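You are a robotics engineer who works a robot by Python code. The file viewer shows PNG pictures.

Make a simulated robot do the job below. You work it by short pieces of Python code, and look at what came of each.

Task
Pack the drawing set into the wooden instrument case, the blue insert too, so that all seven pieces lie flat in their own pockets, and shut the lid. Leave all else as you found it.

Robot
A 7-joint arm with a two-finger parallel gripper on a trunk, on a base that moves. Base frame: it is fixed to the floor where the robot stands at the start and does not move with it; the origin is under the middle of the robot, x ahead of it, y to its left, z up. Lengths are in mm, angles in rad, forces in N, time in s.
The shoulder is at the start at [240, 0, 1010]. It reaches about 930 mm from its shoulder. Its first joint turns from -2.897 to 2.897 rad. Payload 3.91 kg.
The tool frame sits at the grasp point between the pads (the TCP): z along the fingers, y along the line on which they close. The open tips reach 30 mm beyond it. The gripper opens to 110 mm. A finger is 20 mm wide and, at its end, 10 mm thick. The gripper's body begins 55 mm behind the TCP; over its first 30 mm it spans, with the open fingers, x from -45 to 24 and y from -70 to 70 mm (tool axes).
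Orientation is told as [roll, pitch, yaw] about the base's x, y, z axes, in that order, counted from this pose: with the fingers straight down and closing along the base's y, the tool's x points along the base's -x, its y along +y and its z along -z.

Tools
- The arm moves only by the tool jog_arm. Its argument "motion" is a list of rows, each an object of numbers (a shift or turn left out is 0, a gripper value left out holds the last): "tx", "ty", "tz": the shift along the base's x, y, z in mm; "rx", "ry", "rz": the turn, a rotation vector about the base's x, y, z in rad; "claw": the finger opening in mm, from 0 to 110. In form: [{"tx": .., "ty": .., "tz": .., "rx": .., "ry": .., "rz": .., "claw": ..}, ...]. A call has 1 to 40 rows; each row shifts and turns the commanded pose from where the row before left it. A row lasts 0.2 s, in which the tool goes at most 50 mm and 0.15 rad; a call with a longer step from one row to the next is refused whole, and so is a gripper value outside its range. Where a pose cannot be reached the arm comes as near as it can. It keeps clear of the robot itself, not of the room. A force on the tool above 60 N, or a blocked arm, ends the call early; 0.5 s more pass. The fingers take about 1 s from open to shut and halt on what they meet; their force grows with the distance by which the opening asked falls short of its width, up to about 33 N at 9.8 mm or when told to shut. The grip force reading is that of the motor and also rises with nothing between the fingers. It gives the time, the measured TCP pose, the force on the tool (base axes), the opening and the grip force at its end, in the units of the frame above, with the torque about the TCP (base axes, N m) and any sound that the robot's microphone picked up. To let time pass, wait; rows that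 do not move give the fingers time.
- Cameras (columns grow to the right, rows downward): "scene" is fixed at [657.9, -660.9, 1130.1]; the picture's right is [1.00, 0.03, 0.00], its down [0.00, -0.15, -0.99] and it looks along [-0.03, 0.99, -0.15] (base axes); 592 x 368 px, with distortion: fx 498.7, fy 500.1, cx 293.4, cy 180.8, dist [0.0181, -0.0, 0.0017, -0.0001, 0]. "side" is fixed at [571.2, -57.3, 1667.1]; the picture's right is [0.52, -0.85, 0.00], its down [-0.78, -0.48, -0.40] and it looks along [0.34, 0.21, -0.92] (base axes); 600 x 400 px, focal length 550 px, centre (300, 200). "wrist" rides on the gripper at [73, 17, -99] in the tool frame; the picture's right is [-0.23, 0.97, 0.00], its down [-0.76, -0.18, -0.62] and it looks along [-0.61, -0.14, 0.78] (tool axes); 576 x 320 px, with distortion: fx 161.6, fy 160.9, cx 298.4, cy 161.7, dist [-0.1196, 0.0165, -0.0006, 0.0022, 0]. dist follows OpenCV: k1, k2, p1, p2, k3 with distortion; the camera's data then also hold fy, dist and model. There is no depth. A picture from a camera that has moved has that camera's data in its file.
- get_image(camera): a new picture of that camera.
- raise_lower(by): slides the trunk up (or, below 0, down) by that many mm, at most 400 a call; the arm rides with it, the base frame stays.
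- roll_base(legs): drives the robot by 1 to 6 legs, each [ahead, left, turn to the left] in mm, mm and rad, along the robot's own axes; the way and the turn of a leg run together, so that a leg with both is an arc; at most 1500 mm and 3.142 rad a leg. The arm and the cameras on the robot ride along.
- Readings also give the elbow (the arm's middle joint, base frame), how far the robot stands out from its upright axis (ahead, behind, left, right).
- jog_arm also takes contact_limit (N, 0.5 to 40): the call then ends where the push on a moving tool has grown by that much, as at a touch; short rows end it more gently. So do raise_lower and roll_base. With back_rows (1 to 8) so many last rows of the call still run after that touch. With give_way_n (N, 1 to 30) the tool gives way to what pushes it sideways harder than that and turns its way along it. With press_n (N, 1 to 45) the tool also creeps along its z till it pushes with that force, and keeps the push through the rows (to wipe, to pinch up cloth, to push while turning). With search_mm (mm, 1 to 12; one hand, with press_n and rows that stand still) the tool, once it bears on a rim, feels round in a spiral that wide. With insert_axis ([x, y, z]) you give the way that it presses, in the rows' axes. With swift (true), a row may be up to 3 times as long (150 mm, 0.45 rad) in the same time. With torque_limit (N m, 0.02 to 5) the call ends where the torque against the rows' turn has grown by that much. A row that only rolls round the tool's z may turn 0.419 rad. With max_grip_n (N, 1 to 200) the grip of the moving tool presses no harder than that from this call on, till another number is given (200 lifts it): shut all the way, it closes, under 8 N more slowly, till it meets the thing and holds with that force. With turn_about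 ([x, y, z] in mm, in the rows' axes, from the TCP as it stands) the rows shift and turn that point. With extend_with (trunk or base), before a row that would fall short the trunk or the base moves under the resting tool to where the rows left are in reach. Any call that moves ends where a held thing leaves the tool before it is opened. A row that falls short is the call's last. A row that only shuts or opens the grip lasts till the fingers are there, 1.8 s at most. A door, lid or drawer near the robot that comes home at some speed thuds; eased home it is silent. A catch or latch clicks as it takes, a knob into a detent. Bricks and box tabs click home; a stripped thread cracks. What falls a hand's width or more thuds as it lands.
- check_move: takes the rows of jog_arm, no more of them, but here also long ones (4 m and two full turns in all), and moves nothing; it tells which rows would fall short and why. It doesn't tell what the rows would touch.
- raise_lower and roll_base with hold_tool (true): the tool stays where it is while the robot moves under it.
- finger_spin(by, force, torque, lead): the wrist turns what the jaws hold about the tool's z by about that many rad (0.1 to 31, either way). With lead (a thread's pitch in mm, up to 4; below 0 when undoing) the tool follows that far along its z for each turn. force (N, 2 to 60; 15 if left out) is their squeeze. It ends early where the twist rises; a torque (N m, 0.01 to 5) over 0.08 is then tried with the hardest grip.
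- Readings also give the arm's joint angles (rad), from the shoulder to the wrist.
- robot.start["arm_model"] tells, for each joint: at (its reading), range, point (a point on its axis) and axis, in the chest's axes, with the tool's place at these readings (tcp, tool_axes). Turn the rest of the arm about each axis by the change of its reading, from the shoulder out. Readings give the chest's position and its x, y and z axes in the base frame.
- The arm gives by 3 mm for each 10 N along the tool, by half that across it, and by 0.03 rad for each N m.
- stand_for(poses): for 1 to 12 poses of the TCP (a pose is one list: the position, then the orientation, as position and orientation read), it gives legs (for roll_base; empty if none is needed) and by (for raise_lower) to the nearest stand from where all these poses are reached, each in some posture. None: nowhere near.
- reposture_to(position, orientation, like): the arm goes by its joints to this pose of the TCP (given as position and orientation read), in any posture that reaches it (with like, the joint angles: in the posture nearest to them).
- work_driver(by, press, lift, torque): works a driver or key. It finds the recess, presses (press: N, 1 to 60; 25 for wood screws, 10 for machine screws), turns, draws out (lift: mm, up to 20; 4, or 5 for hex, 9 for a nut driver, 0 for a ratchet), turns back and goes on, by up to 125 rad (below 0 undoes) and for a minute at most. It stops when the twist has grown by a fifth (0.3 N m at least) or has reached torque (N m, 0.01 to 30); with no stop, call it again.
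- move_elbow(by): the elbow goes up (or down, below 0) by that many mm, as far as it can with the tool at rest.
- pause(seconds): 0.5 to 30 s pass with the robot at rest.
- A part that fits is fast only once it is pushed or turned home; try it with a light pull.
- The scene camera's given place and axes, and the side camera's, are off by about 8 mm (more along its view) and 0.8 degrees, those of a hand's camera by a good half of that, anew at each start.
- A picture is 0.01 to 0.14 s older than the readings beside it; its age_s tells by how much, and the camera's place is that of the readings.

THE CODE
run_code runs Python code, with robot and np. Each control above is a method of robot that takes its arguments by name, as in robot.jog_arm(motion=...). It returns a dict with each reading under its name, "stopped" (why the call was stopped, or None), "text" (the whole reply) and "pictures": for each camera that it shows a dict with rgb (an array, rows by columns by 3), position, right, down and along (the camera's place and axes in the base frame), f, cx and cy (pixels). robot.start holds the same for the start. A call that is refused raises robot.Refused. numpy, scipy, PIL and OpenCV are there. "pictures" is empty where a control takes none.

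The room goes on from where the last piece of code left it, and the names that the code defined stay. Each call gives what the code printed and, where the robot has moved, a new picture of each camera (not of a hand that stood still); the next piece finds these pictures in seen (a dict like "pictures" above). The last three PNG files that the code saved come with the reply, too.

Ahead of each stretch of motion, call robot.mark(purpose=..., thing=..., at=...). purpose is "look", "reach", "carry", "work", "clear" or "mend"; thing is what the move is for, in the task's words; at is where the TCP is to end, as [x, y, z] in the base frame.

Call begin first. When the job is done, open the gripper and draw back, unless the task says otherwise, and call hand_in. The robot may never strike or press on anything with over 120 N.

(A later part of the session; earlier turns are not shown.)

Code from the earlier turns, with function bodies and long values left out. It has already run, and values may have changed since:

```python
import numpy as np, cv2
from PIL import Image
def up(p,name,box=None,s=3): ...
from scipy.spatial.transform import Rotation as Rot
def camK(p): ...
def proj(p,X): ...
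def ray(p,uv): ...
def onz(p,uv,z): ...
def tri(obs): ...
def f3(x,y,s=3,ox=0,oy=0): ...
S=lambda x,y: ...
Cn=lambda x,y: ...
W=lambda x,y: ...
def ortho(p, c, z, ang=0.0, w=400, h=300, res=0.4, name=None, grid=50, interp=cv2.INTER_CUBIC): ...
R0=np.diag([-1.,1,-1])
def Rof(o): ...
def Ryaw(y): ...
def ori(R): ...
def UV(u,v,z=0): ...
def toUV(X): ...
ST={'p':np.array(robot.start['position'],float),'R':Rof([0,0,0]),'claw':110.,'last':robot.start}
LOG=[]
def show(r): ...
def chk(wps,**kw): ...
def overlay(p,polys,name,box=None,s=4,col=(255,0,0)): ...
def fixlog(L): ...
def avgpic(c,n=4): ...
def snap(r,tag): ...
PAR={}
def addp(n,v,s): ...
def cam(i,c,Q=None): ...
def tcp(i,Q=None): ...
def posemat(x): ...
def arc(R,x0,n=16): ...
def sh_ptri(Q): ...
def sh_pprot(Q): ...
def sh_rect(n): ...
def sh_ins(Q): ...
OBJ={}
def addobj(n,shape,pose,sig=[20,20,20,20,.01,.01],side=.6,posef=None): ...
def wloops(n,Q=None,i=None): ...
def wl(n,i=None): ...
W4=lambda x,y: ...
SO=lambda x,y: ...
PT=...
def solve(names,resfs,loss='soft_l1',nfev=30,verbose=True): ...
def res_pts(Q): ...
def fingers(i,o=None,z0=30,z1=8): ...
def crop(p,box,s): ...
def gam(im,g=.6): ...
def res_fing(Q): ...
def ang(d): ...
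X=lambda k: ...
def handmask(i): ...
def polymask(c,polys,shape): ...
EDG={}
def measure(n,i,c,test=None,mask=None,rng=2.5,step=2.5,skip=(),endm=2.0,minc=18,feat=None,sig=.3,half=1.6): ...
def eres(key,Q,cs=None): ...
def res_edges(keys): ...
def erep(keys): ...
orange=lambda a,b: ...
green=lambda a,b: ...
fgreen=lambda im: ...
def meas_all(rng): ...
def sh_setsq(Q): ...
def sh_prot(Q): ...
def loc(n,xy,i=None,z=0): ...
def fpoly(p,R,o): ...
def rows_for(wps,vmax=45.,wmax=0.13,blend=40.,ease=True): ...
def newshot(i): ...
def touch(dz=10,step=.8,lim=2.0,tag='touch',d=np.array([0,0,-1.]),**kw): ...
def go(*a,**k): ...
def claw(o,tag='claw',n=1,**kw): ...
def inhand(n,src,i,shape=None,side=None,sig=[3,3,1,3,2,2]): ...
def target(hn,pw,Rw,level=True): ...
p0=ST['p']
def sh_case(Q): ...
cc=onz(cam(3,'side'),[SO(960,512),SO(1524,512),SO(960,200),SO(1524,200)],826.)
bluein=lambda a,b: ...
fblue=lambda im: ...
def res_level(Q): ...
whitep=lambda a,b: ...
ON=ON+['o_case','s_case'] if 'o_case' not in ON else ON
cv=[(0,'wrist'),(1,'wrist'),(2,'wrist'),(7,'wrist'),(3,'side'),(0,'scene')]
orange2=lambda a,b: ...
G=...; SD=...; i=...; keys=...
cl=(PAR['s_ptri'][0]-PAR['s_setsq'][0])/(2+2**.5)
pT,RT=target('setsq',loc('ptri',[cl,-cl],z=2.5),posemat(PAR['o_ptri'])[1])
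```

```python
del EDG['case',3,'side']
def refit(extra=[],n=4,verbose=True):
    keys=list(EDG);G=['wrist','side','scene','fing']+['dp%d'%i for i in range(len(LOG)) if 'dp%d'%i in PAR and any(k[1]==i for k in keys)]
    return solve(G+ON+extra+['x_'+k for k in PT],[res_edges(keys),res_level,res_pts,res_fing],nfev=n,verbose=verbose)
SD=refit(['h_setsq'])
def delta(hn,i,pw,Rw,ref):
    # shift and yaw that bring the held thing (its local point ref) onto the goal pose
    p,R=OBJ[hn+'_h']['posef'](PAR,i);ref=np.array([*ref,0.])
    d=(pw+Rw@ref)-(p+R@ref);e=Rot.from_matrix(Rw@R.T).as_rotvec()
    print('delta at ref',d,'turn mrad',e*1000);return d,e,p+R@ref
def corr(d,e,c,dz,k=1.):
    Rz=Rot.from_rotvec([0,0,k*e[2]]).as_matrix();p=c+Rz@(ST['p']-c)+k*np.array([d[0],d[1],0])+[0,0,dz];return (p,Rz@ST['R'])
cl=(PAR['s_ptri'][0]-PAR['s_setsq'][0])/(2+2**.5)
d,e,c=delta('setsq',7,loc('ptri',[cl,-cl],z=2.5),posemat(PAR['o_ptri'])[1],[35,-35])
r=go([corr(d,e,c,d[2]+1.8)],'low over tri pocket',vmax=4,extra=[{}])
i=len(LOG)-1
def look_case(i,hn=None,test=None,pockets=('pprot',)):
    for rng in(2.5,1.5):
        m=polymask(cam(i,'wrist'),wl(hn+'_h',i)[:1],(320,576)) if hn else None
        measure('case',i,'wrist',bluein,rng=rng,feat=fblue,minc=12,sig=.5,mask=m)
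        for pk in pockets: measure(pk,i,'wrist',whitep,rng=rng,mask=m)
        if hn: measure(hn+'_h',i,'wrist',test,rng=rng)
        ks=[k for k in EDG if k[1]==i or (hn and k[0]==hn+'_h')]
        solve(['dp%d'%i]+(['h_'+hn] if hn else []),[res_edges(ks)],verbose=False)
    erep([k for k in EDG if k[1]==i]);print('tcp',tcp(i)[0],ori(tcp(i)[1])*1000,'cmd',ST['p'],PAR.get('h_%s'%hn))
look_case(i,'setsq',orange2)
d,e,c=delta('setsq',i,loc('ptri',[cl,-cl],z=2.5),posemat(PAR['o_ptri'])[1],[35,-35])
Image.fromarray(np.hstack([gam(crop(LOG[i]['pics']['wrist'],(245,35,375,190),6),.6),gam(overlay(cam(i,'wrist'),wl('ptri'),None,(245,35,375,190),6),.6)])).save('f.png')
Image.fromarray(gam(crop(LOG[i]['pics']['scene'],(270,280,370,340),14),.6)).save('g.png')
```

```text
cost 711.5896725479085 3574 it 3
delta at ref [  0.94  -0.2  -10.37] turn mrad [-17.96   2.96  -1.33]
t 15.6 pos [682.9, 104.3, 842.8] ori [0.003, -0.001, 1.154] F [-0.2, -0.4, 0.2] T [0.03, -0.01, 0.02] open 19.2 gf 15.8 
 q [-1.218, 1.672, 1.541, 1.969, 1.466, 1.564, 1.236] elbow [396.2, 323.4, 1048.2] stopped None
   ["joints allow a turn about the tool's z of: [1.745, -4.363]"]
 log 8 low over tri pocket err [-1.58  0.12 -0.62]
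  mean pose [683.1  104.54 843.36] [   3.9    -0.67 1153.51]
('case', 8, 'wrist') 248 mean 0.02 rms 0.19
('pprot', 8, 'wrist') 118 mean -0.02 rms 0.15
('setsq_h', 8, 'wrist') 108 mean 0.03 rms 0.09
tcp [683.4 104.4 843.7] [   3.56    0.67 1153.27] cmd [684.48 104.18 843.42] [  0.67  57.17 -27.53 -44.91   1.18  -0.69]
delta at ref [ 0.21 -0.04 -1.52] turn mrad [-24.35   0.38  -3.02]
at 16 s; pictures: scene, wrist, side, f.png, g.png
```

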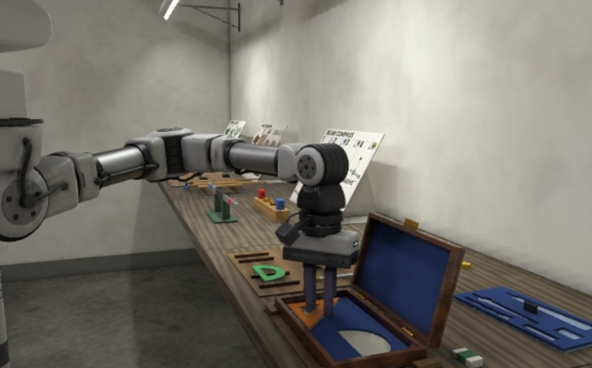

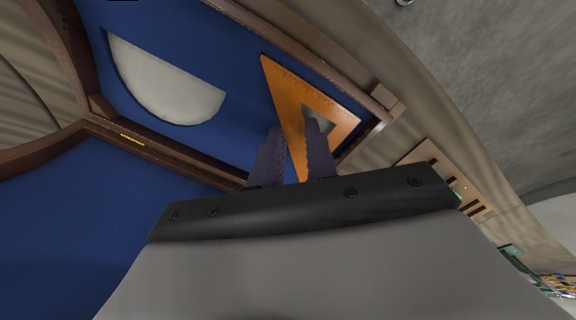

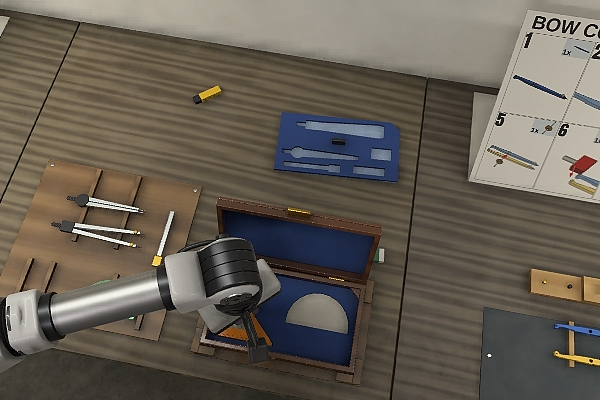

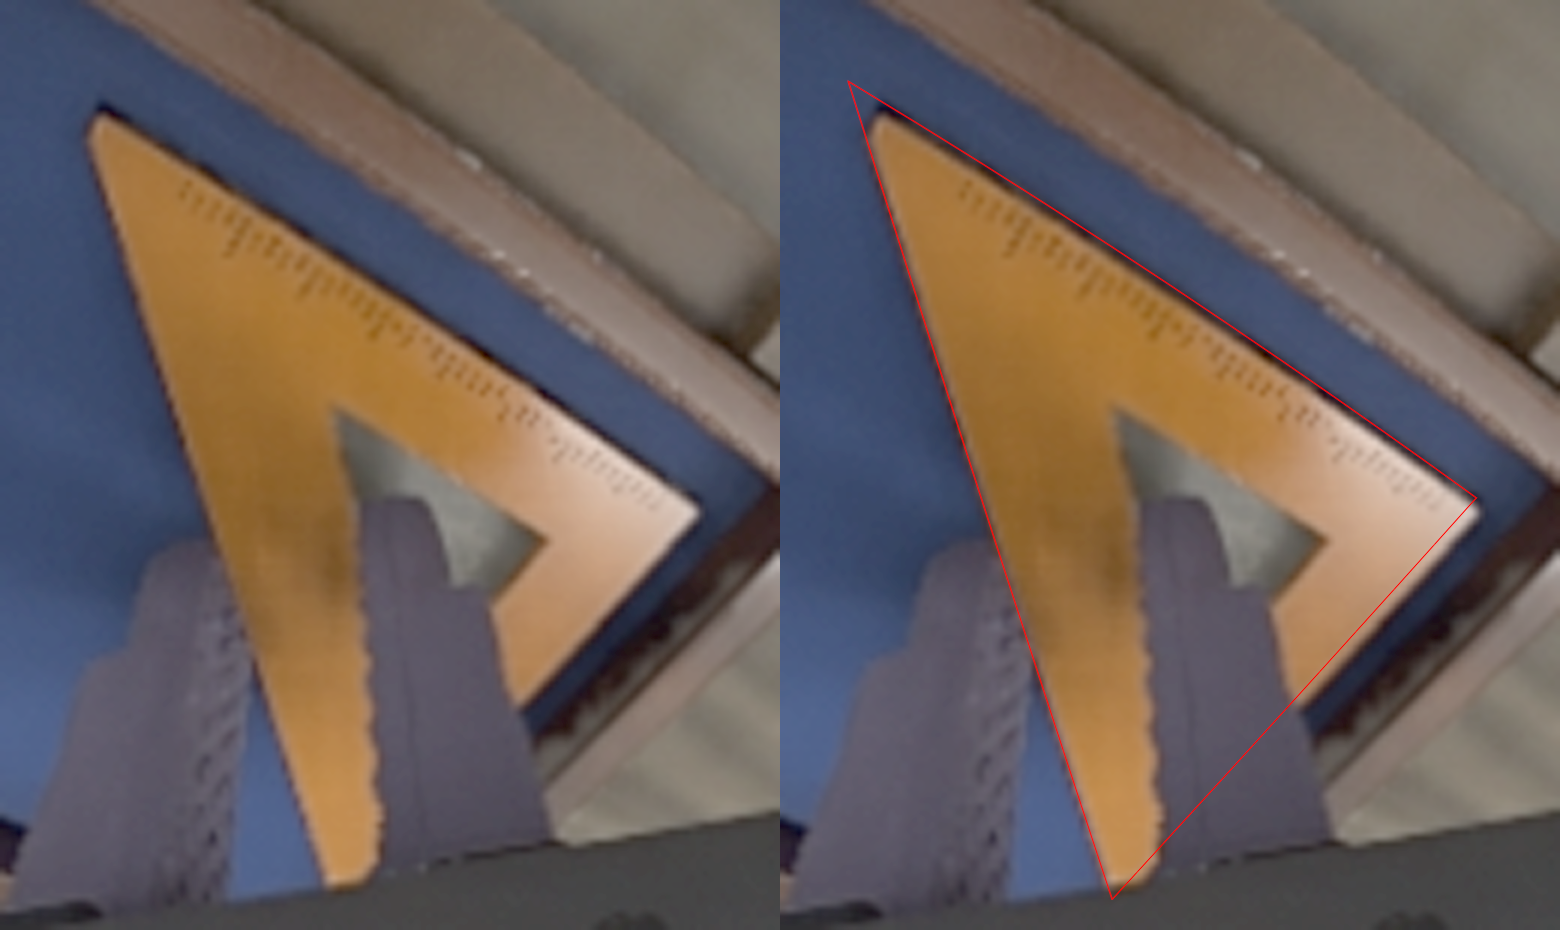

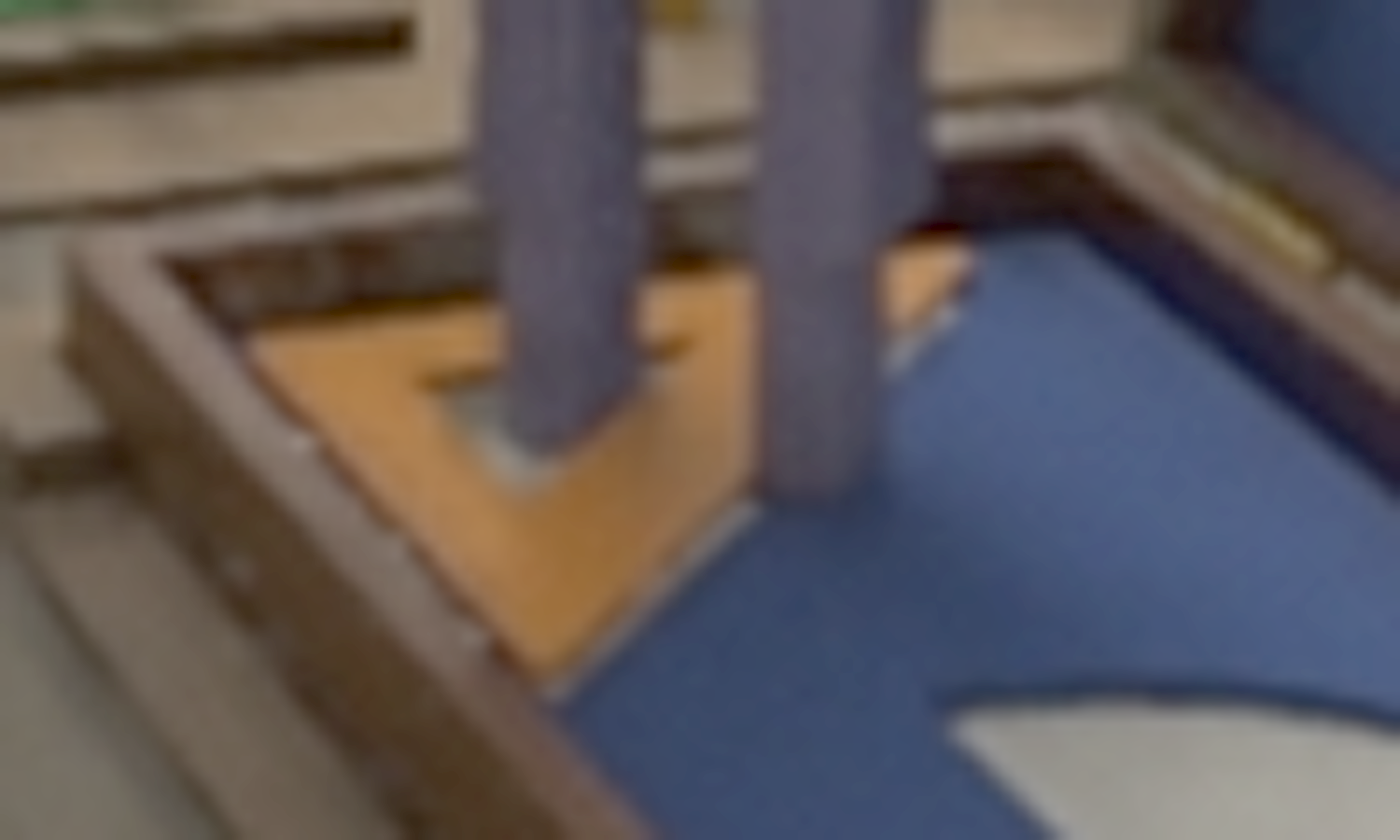

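```python
r=touch(4.5,.6,1.8)
i=len(LOG)-1
look_case(i,'setsq',orange2)
d,e,c=delta('setsq',i,loc('ptri',[cl,-cl],z=2.5),posemat(PAR['o_ptri'])[1],[35,-35])
if r['stopped'] and np.hypot(d[0],d[1])<.55:
    robot.mark(purpose='clear',thing='set square',at=(ST['p']+[0,0,45]).round(1).tolist())
    r=claw(24,'release set square')
    i=len(LOG)-1
Image.fromarray(np.hstack([gam(crop(LOG[i]['pics']['wrist'],(245,35,375,190),6),.6),gam(overlay(cam(i,'wrist'),wl('ptri'),None,(245,35,375,190),6),.6)])).save('f.png')
Image.fromarray(gam(crop(LOG[i]['pics']['scene'],(270,280,370,340),14),.6)).save('g.png')
```

```text
t 16.8 pos [682.7, 103.5, 843.8] ori [0.004, -0.001, 1.155] F [0.5, 0.9, 0.4] T [-0.01, -0.01, 0.0] open 19.2 gf 16.2 
 q [-1.216, 1.672, 1.541, 1.969, 1.466, 1.564, 1.234] elbow [396.2, 323.4, 1048.2] stopped stopped in row 3: the force on the tool changed by as much as was asked; the commanded pose now lies on the row's line, as far along as the tool got
   ["joints allow a turn about the tool's z of: [1.745, -4.363]", "stopped in row 3: the force on the tool changed by as much as was asked; the commanded pose now lies on the row's line, as far along as the tool got"]
 log 9 touch [683.24 103.7  843.66]
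('case', 9, 'wrist') 247 mean 0.03 rms 0.20
('pprot', 9, 'wrist') 118 mean -0.02 rms 0.14
('setsq_h', 9, 'wrist') 108 mean 0.03 rms 0.09
tcp [683.42 103.48 843.52] [   3.81    0.36 1153.24] cmd [684.48 104.18 843.8 ] [  0.62  57.14 -27.45 -44.87   1.39  -0.65]
delta at ref [ 0.17  0.89 -1.26] turn mrad [-27.94  -1.75  -3.66]
at 17 s; pictures: scene, wrist, side, f.png, g.png
```

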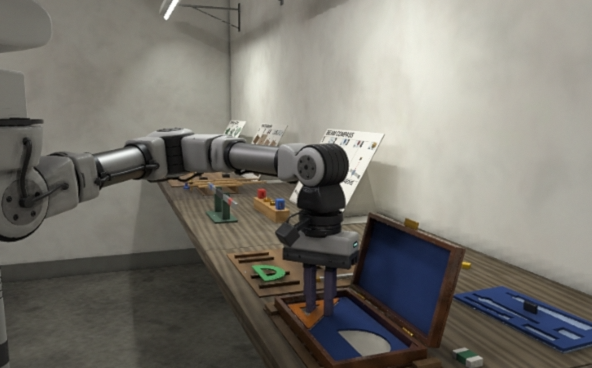

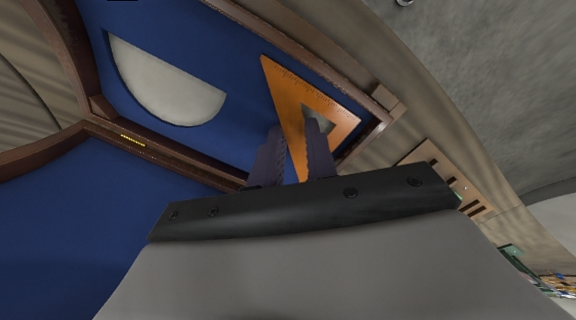

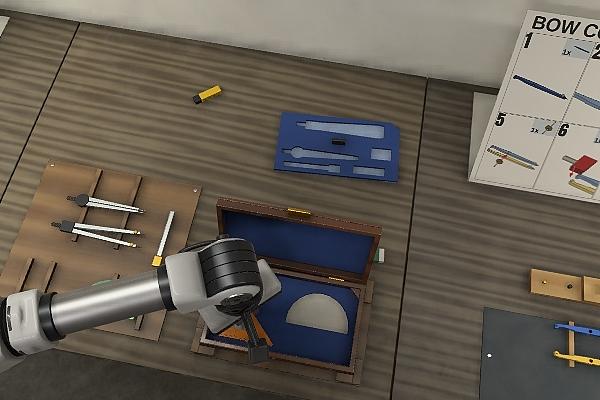

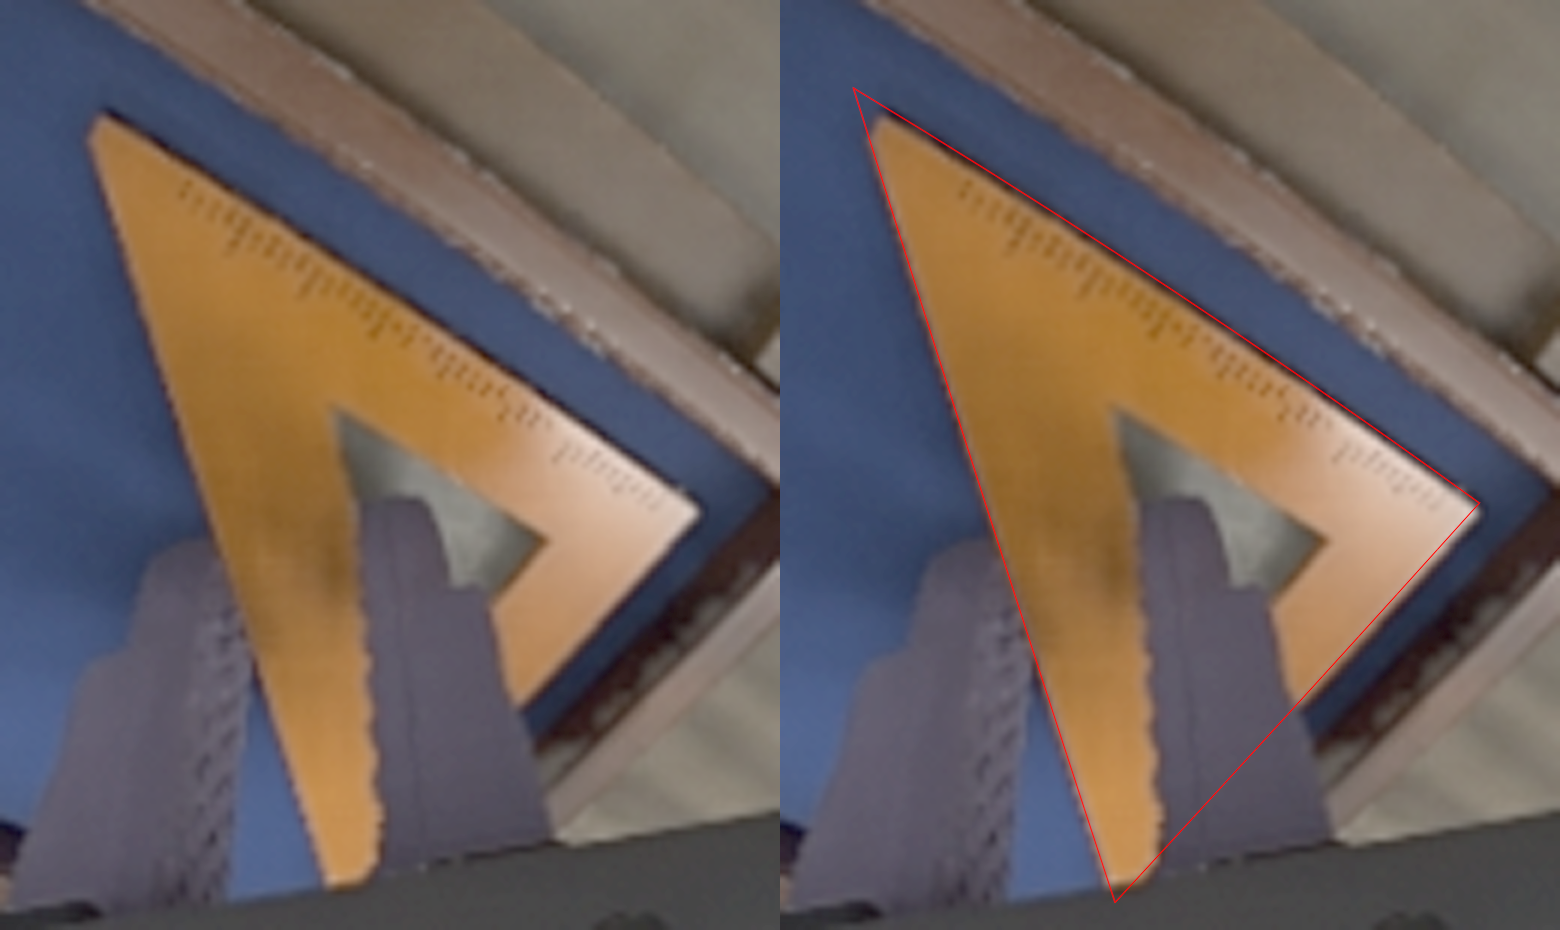

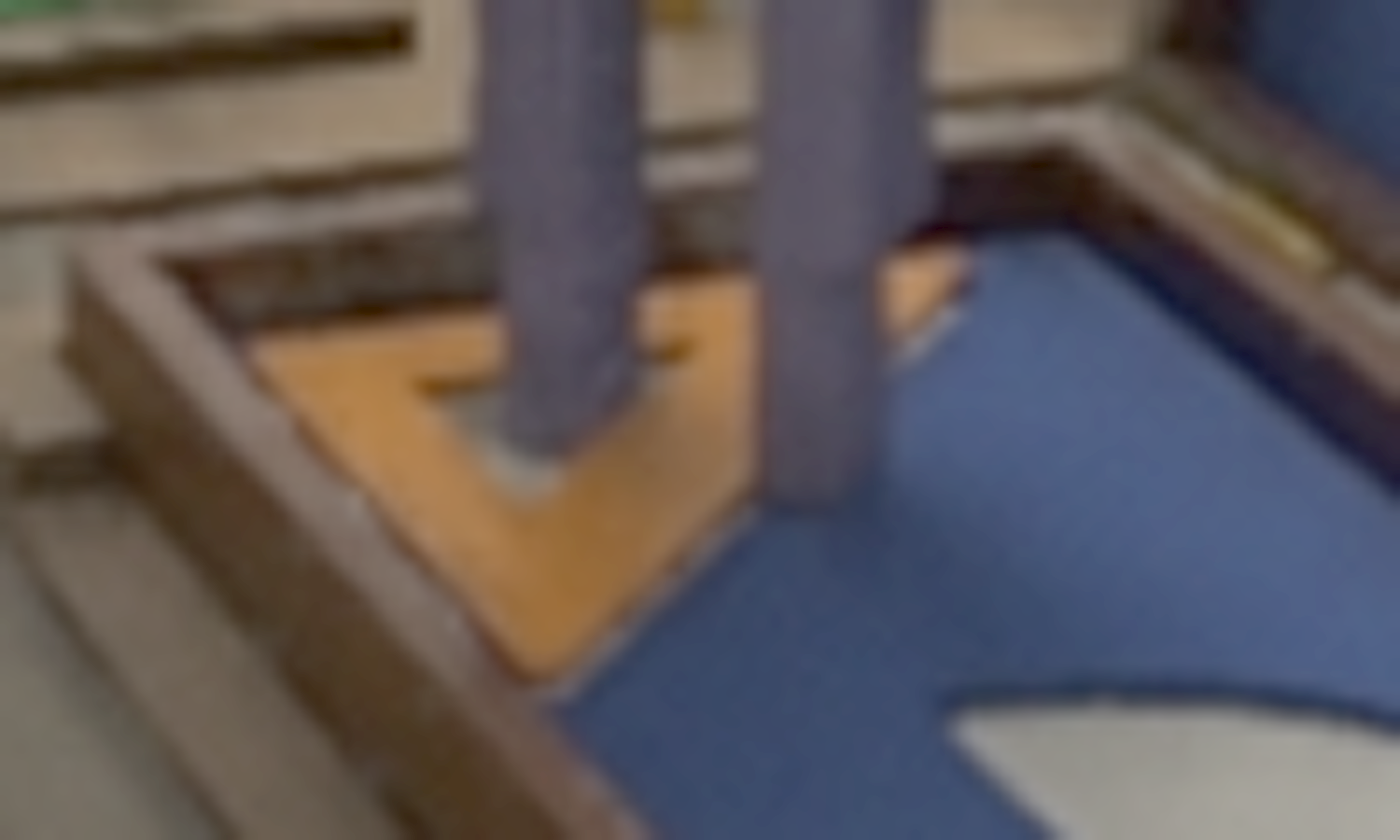

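```python
r=go([corr(d,e*.6,c,-.7)],'trim',vmax=4,extra=[{}])
i=len(LOG)-1
look_case(i,'setsq',orange2)
d,e,c=delta('setsq',i,loc('ptri',[cl,-cl],z=2.5),posemat(PAR['o_ptri'])[1],[35,-35])
if np.hypot(d[0],d[1])<.5:
    robot.mark(purpose='clear',thing='set square',at=(ST['p']+[0,0,45]).round(1).tolist())
    r=claw(24,'release set square')
    i=len(LOG)-1
Image.fromarray(np.hstack([gam(crop(LOG[i]['pics']['wrist'],(245,35,375,190),6),.6),gam(overlay(cam(i,'wrist'),wl('ptri'),None,(245,35,375,190),6),.6)])).save('f.png')
Image.fromarray(gam(crop(LOG[i]['pics']['scene'],(270,280,370,340),14),.6)).save('g.png')
```

```text
t 17.2 pos [683.3, 104.1, 843.0] ori [0.003, -0.002, 1.152] F [0.0, -0.4, 0.4] T [-0.01, -0.02, -0.04] open 19.2 gf 15.9 
 q [-1.218, 1.672, 1.541, 1.969, 1.466, 1.564, 1.236] elbow [396.2, 323.4, 1048.2] stopped None
   ["joints allow a turn about the tool's z of: [1.745, -4.363]"]
 log 10 trim err [-1.34 -0.95 -0.1 ]
  mean pose [683.35 104.78 842.81] [   3.76   -1.89 1153.19]
('case', 10, 'wrist') 243 mean 0.02 rms 0.21
('pprot', 10, 'wrist') 119 mean -0.01 rms 0.15
('setsq_h', 10, 'wrist') 109 mean 0.03 rms 0.09
tcp [683.36 104.39 843.5 ] [   3.4     0.22 1153.27] cmd [684.64 105.05 843.1 ] [  0.6   57.13 -27.4  -44.84   1.53  -0.63]
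delta at ref [ 0.21 -0.02 -1.18] turn mrad [-30.1   -2.53  -4.14]
t 18.2 pos [683.2, 104.2, 842.9] ori [0.003, -0.001, 1.145] F [0.6, 0.4, 2.8] T [-0.02, -0.04, -0.01] open 24.1 gf 0.0 
 q [-1.22, 1.67, 1.541, 1.969, 1.468, 1.562, 1.244] elbow [396.0, 326.3, 1047.4] stopped None
   ['mean force: [0.08, -0.16, 2.03]', "joints allow a turn about the tool's z of: [1.745, -4.363]"]
 log 11 release set square [682.56 104.75 843.13]
at 18 s; pictures: scene, wrist, side, f.png, g.png
```

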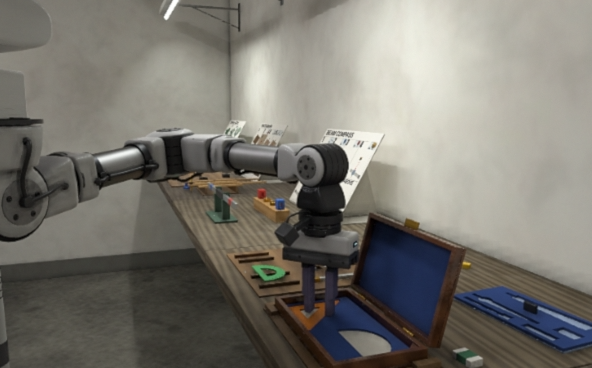

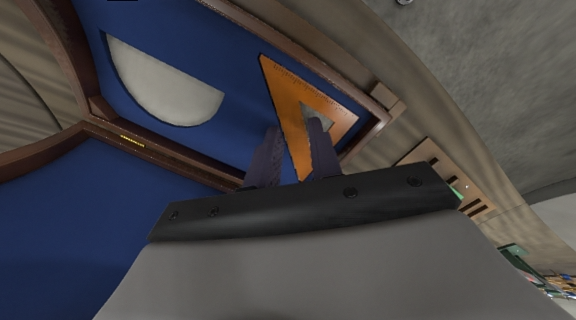

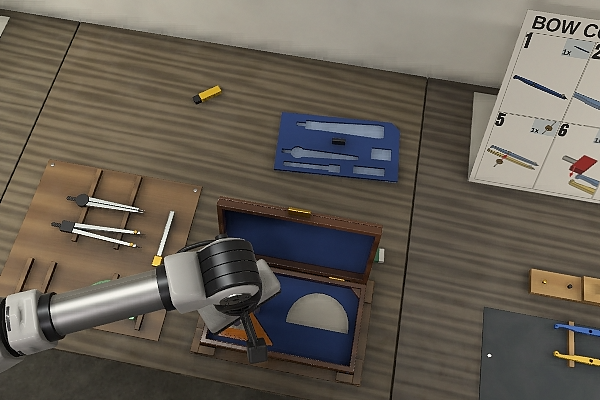

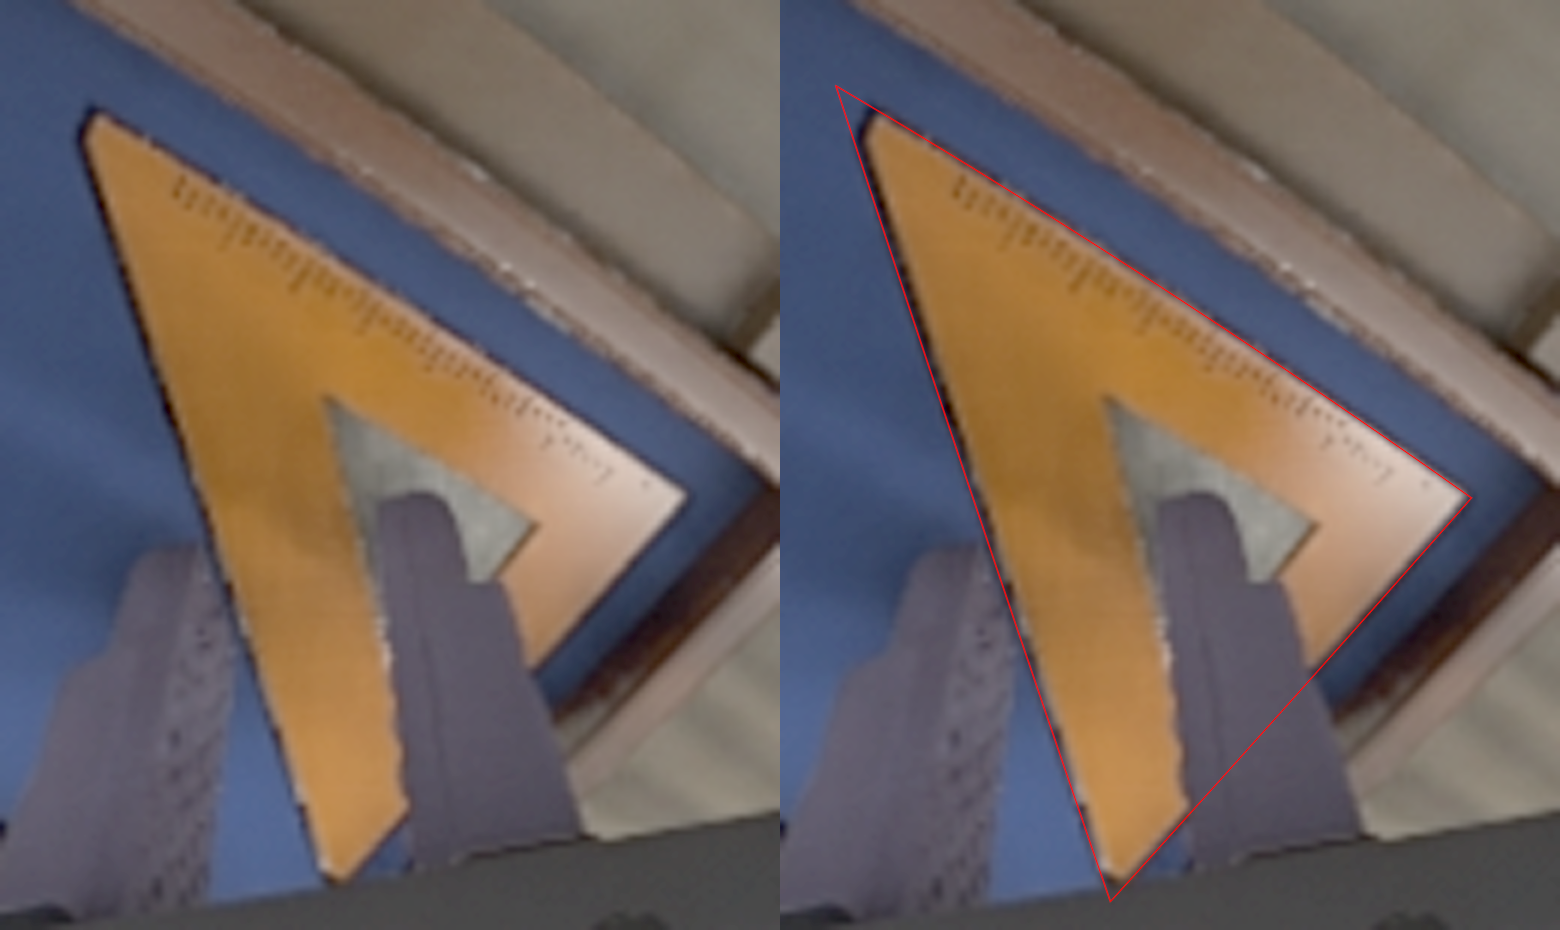

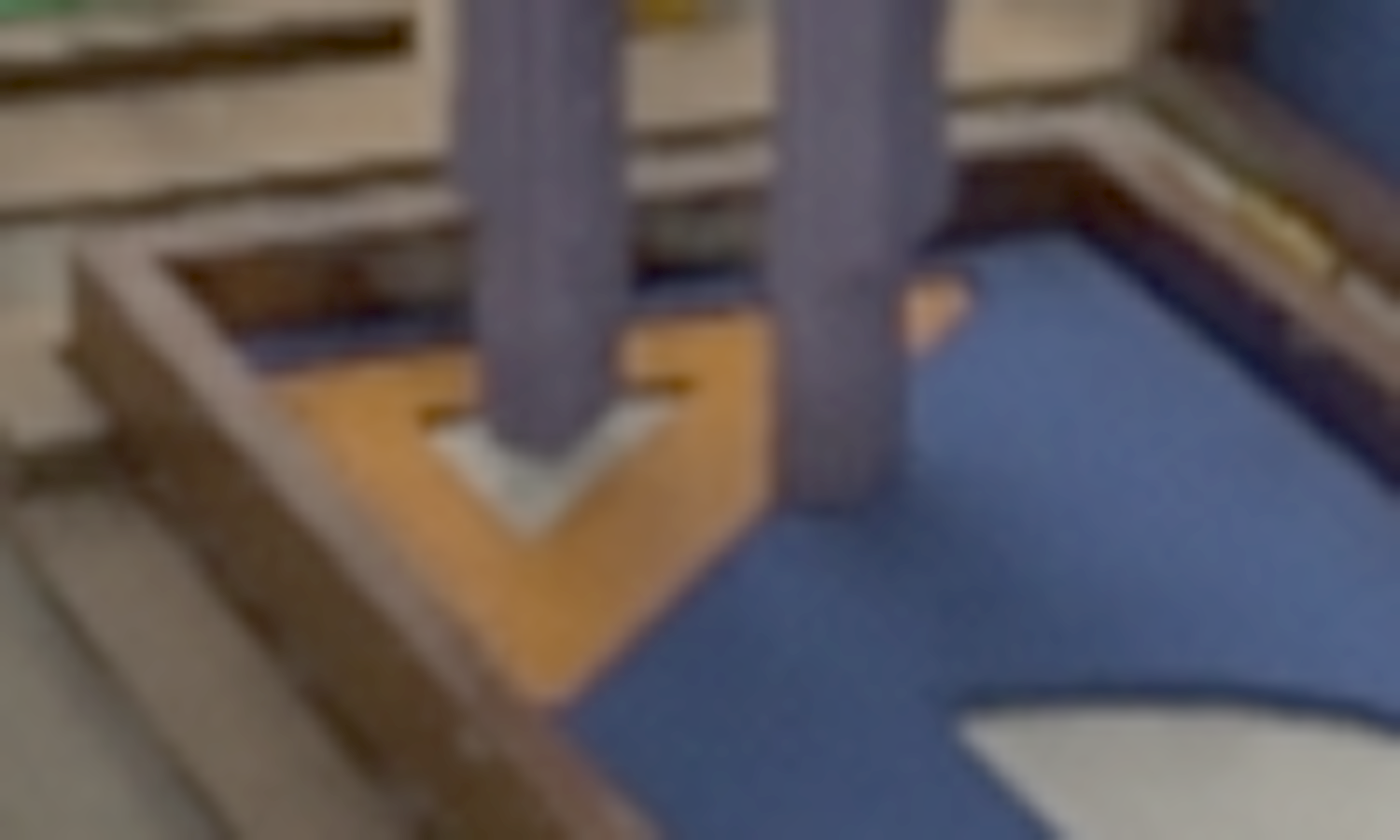

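```python
i=len(LOG)-1
look_case(i)
addobj('setsq2',sh_setsq,[*loc('ptri',[cl,-cl]),21,0,0],[3,3,3,3,3,3])
for rng in(2.5,1.5):
    for c in('wrist','scene','side'): measure('setsq2',i,c,orange2,rng=rng)
    SD=solve(['o_setsq2'],[res_edges([k for k in EDG if k[0]=='setsq2'])])
print(PAR['o_setsq2'],SD,PAR['o_ptri'])
for k in [k for k in EDG if k[0]=='setsq2']: del EDG[k]
sp=PAR['s_prot'];g=loc('prot',[(sp[1]+sp[3])/2,0]);yawg=np.radians(PAR['o_prot'][3]+90);print(g,yawg)
robot.mark(purpose='reach',thing='protractor',at=[float(g[0]),float(g[1]),842.3])
p0=ST['p']
r=go([(p0+[0,0,45],),([g[0],g[1],885],Ryaw(yawg)),([g[0],g[1],847.5],)],'over protractor',blend=25,vmax=40,extra=[{}])
i=len(LOG)-1
for rng in(2.5,1.5):
    measure('prot',i,'wrist',green,rng=rng);solve(['dp%d'%i],[res_edges([('prot',i,'wrist')])],verbose=False)
print(tcp(i)[0],ori(tcp(i)[1]),ST['p'])
overlay(cam(i,'wrist'),wl('prot')+fingers(i),'f.png',(180,20,400,190),6);
Image.fromarray(crop(LOG[i]['pics']['side'],(190,240,380,380),8)).save('g.png')
```

```text
('case', 11, 'wrist') 243 mean 0.02 rms 0.21
('pprot', 11, 'wrist') 118 mean -0.01 rms 0.15
tcp [682.57 104.96 843.42] [   2.15    0.86 1145.64] cmd [684.64 105.05 843.1 ] None
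cost 176.02274085752154 175 it 3
cost 186.33825172461601 185 it 3
[631.26 128.34 811.64  20.95   0.45   0.33] {'o_setsq2': array([0.05, 0.09, 0.25, 0.06, 0.23, 0.28])} [630.46 128.82 811.89  20.98   0.    -0.  ]
[572.8  293.51 814.41] 1.944810496041939
t 20.4 pos [570.8, 294.1, 847.3] ori [-0.002, -0.003, 1.949] F [0.5, 0.6, 0.1] T [0.0, -0.04, 0.02] open 24.1 gf 0.0 
 q [-1.738, 1.682, 1.532, 2.016, 1.457, 1.557, 0.915] elbow [214.8, 356.1, 1049.5] stopped None
   ["joints allow a turn about the tool's z of: [2.094, -3.84]"]
 log 12 over protractor err [-2.    0.59 -0.2 ]
  mean pose [570.3  294.39 847.35] [  -2.29   -2.   1948.64]
[571.39 293.53 847.43] [-0.   -0.    1.95] [572.8  293.51 847.5 ]
at 20 s; pictures: scene, wrist, side, f.png, g.png
```

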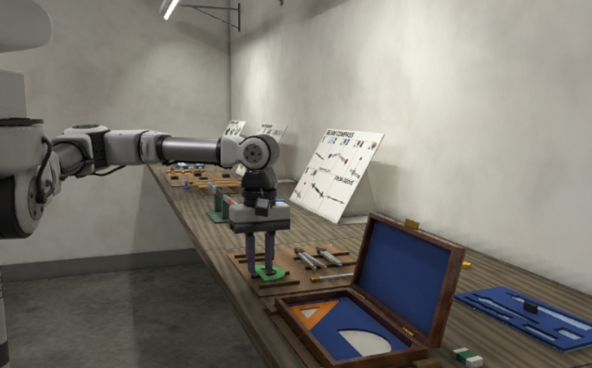

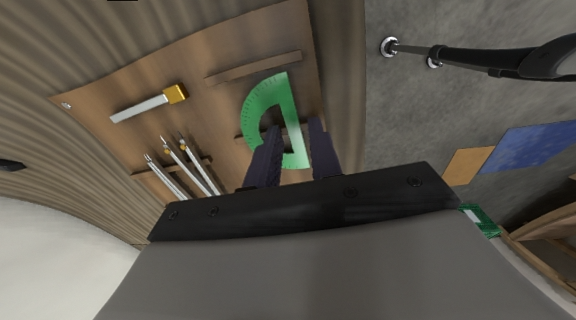

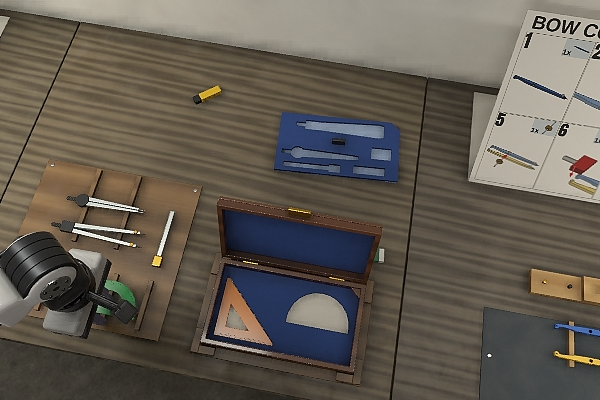

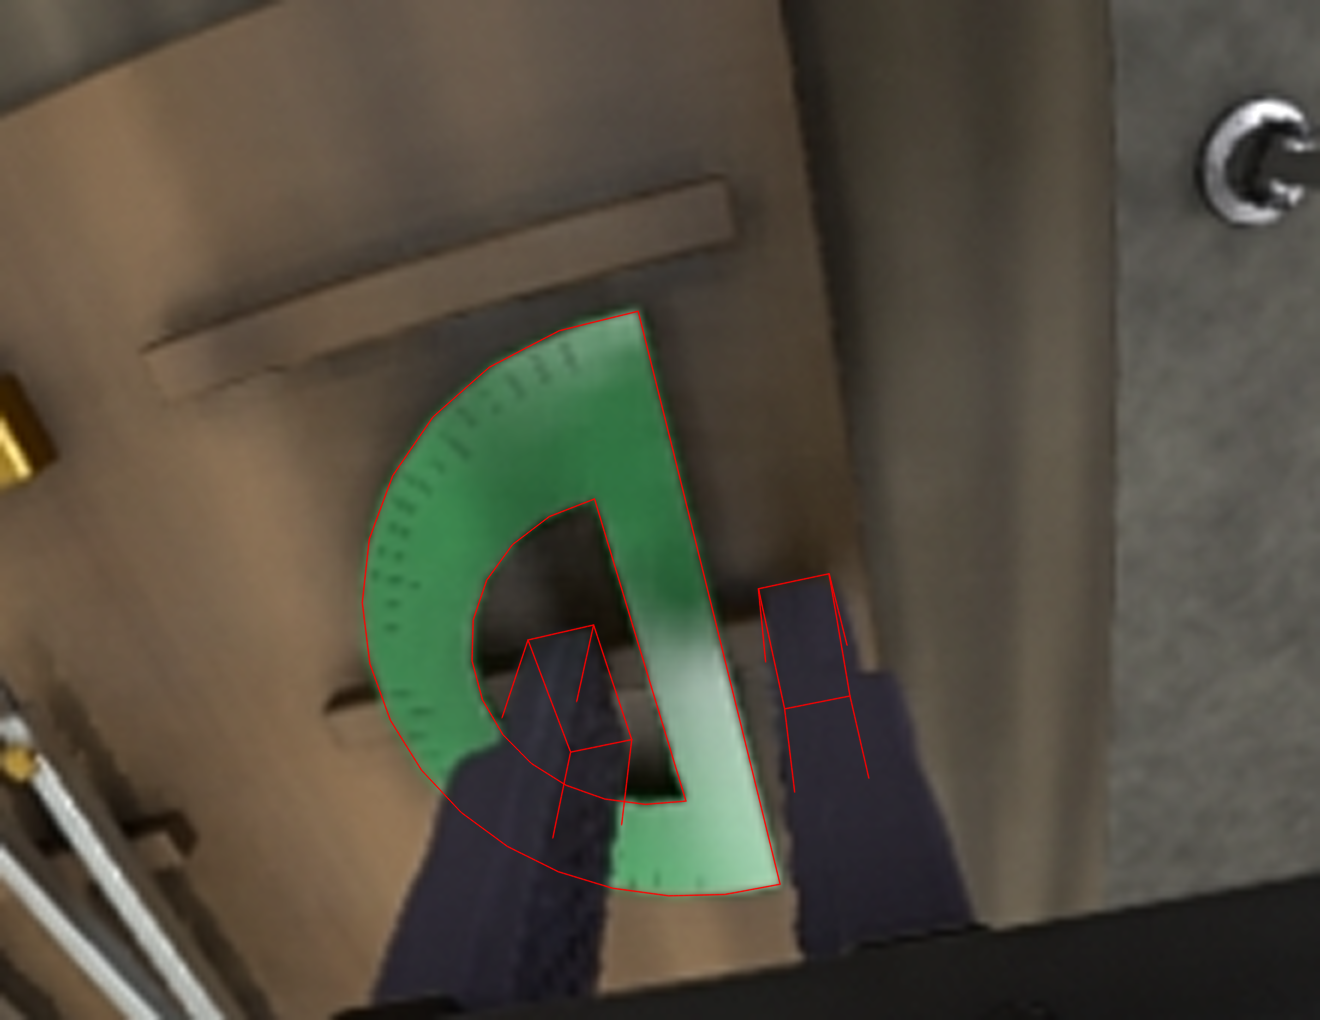

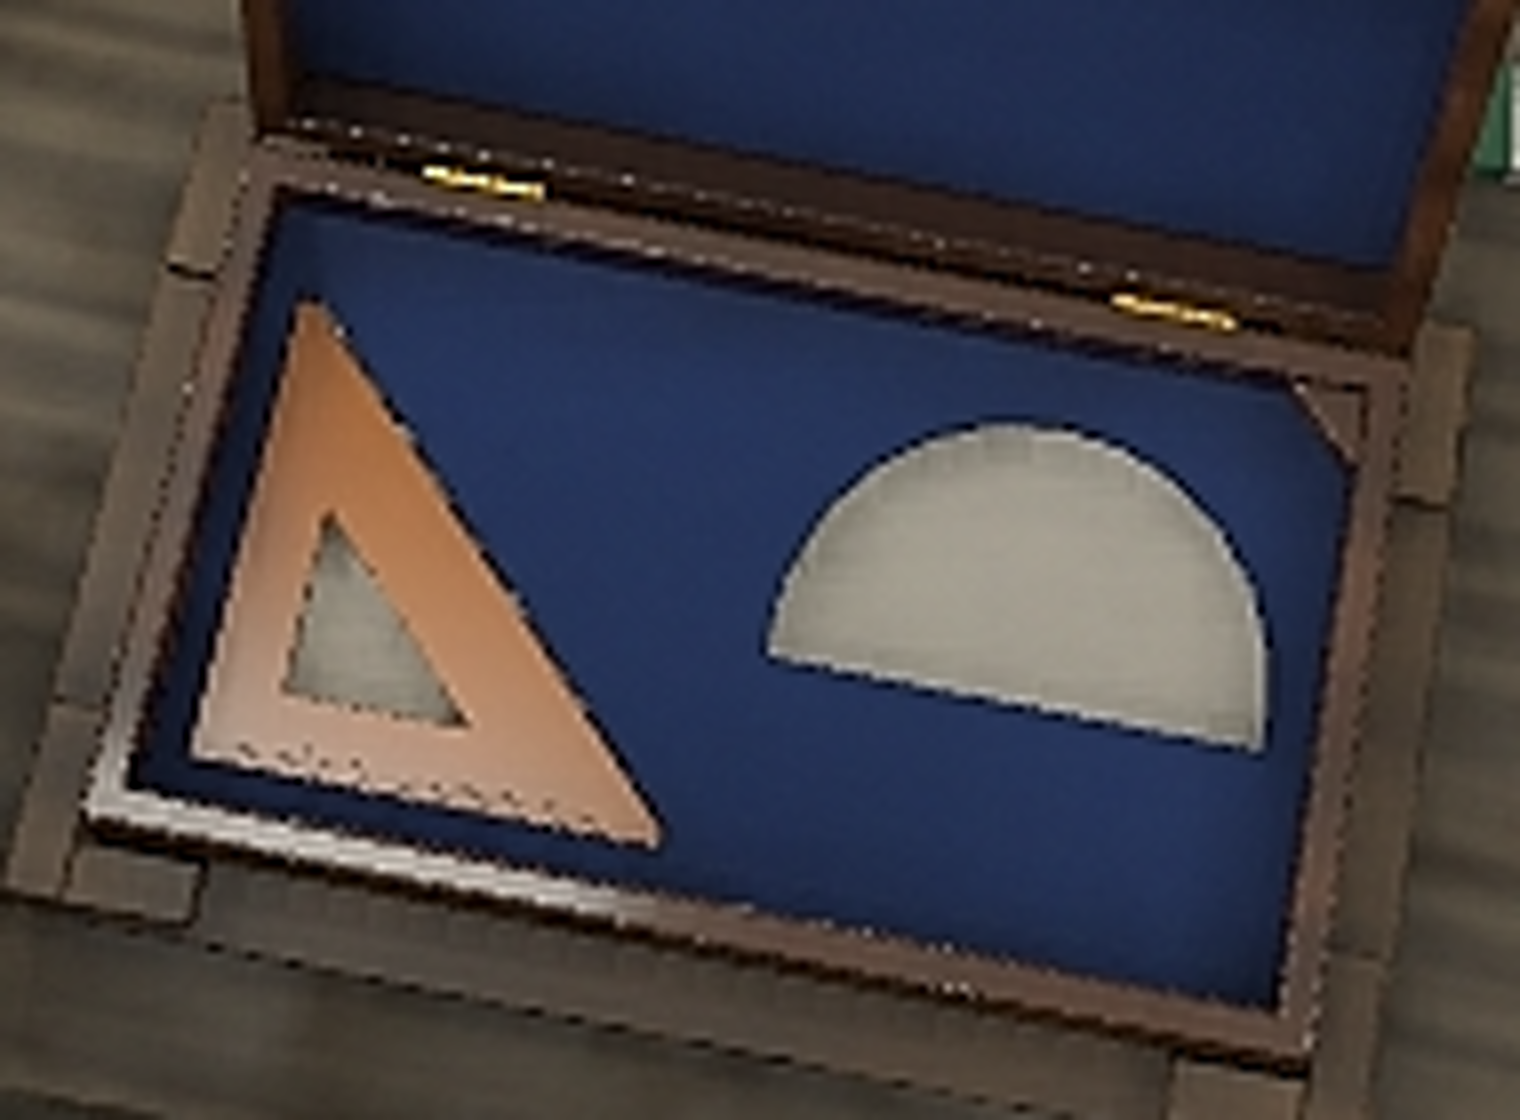

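```python
dd=np.array([1.3,0,-5.2]);dd/=np.linalg.norm(dd)
r=touch(9,.8,2.5,d=dd)
if r['stopped'] and r['position'][2]<843.6:
    r=claw(0,'grip protractor',max_grip_n=18)
i=len(LOG)-1
overlay(cam(i,'wrist'),wl('prot')+fingers(i),'f.png',(180,20,400,190),6);
```

```text
t 22.8 pos [573.4, 294.4, 841.6] ori [-0.002, -0.003, 1.947] F [-0.2, -0.1, -0.8] T [0.01, 0.01, -0.03] open 24.1 gf 0.1 
 q [-1.733, 1.677, 1.543, 2.012, 1.466, 1.55, 0.915] elbow [214.9, 359.5, 1049.5] stopped stopped in row 9: the force on the tool changed by as much as was asked; the commanded pose now lies on the row's line, as far along as the tool got
   ["joints allow a turn about the tool's z of: [2.094, -3.84]", "stopped in row 9: the force on the tool changed by as much as was asked; the commanded pose now lies on the row's line, as far along as the tool got"]
 log 13 touch [572.58 294.41 841.72]
t 24.4 pos [573.4, 294.4, 841.6] ori [-0.002, -0.003, 1.947] F [-0.3, -0.5, 0.0] T [0.02, 0.0, 0.01] open 11.0 gf 16.2 
 q [-1.733, 1.677, 1.543, 2.012, 1.466, 1.55, 0.915] elbow [214.9, 359.5, 1049.5] stopped None
   ['mean force: [0.05, 0.03, -0.06]', "joints allow a turn about the tool's z of: [2.094, -3.84]"]
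 log 14 grip protractor [572.53 294.41 841.71]
at 24 s; pictures: scene, wrist, side, f.png
```

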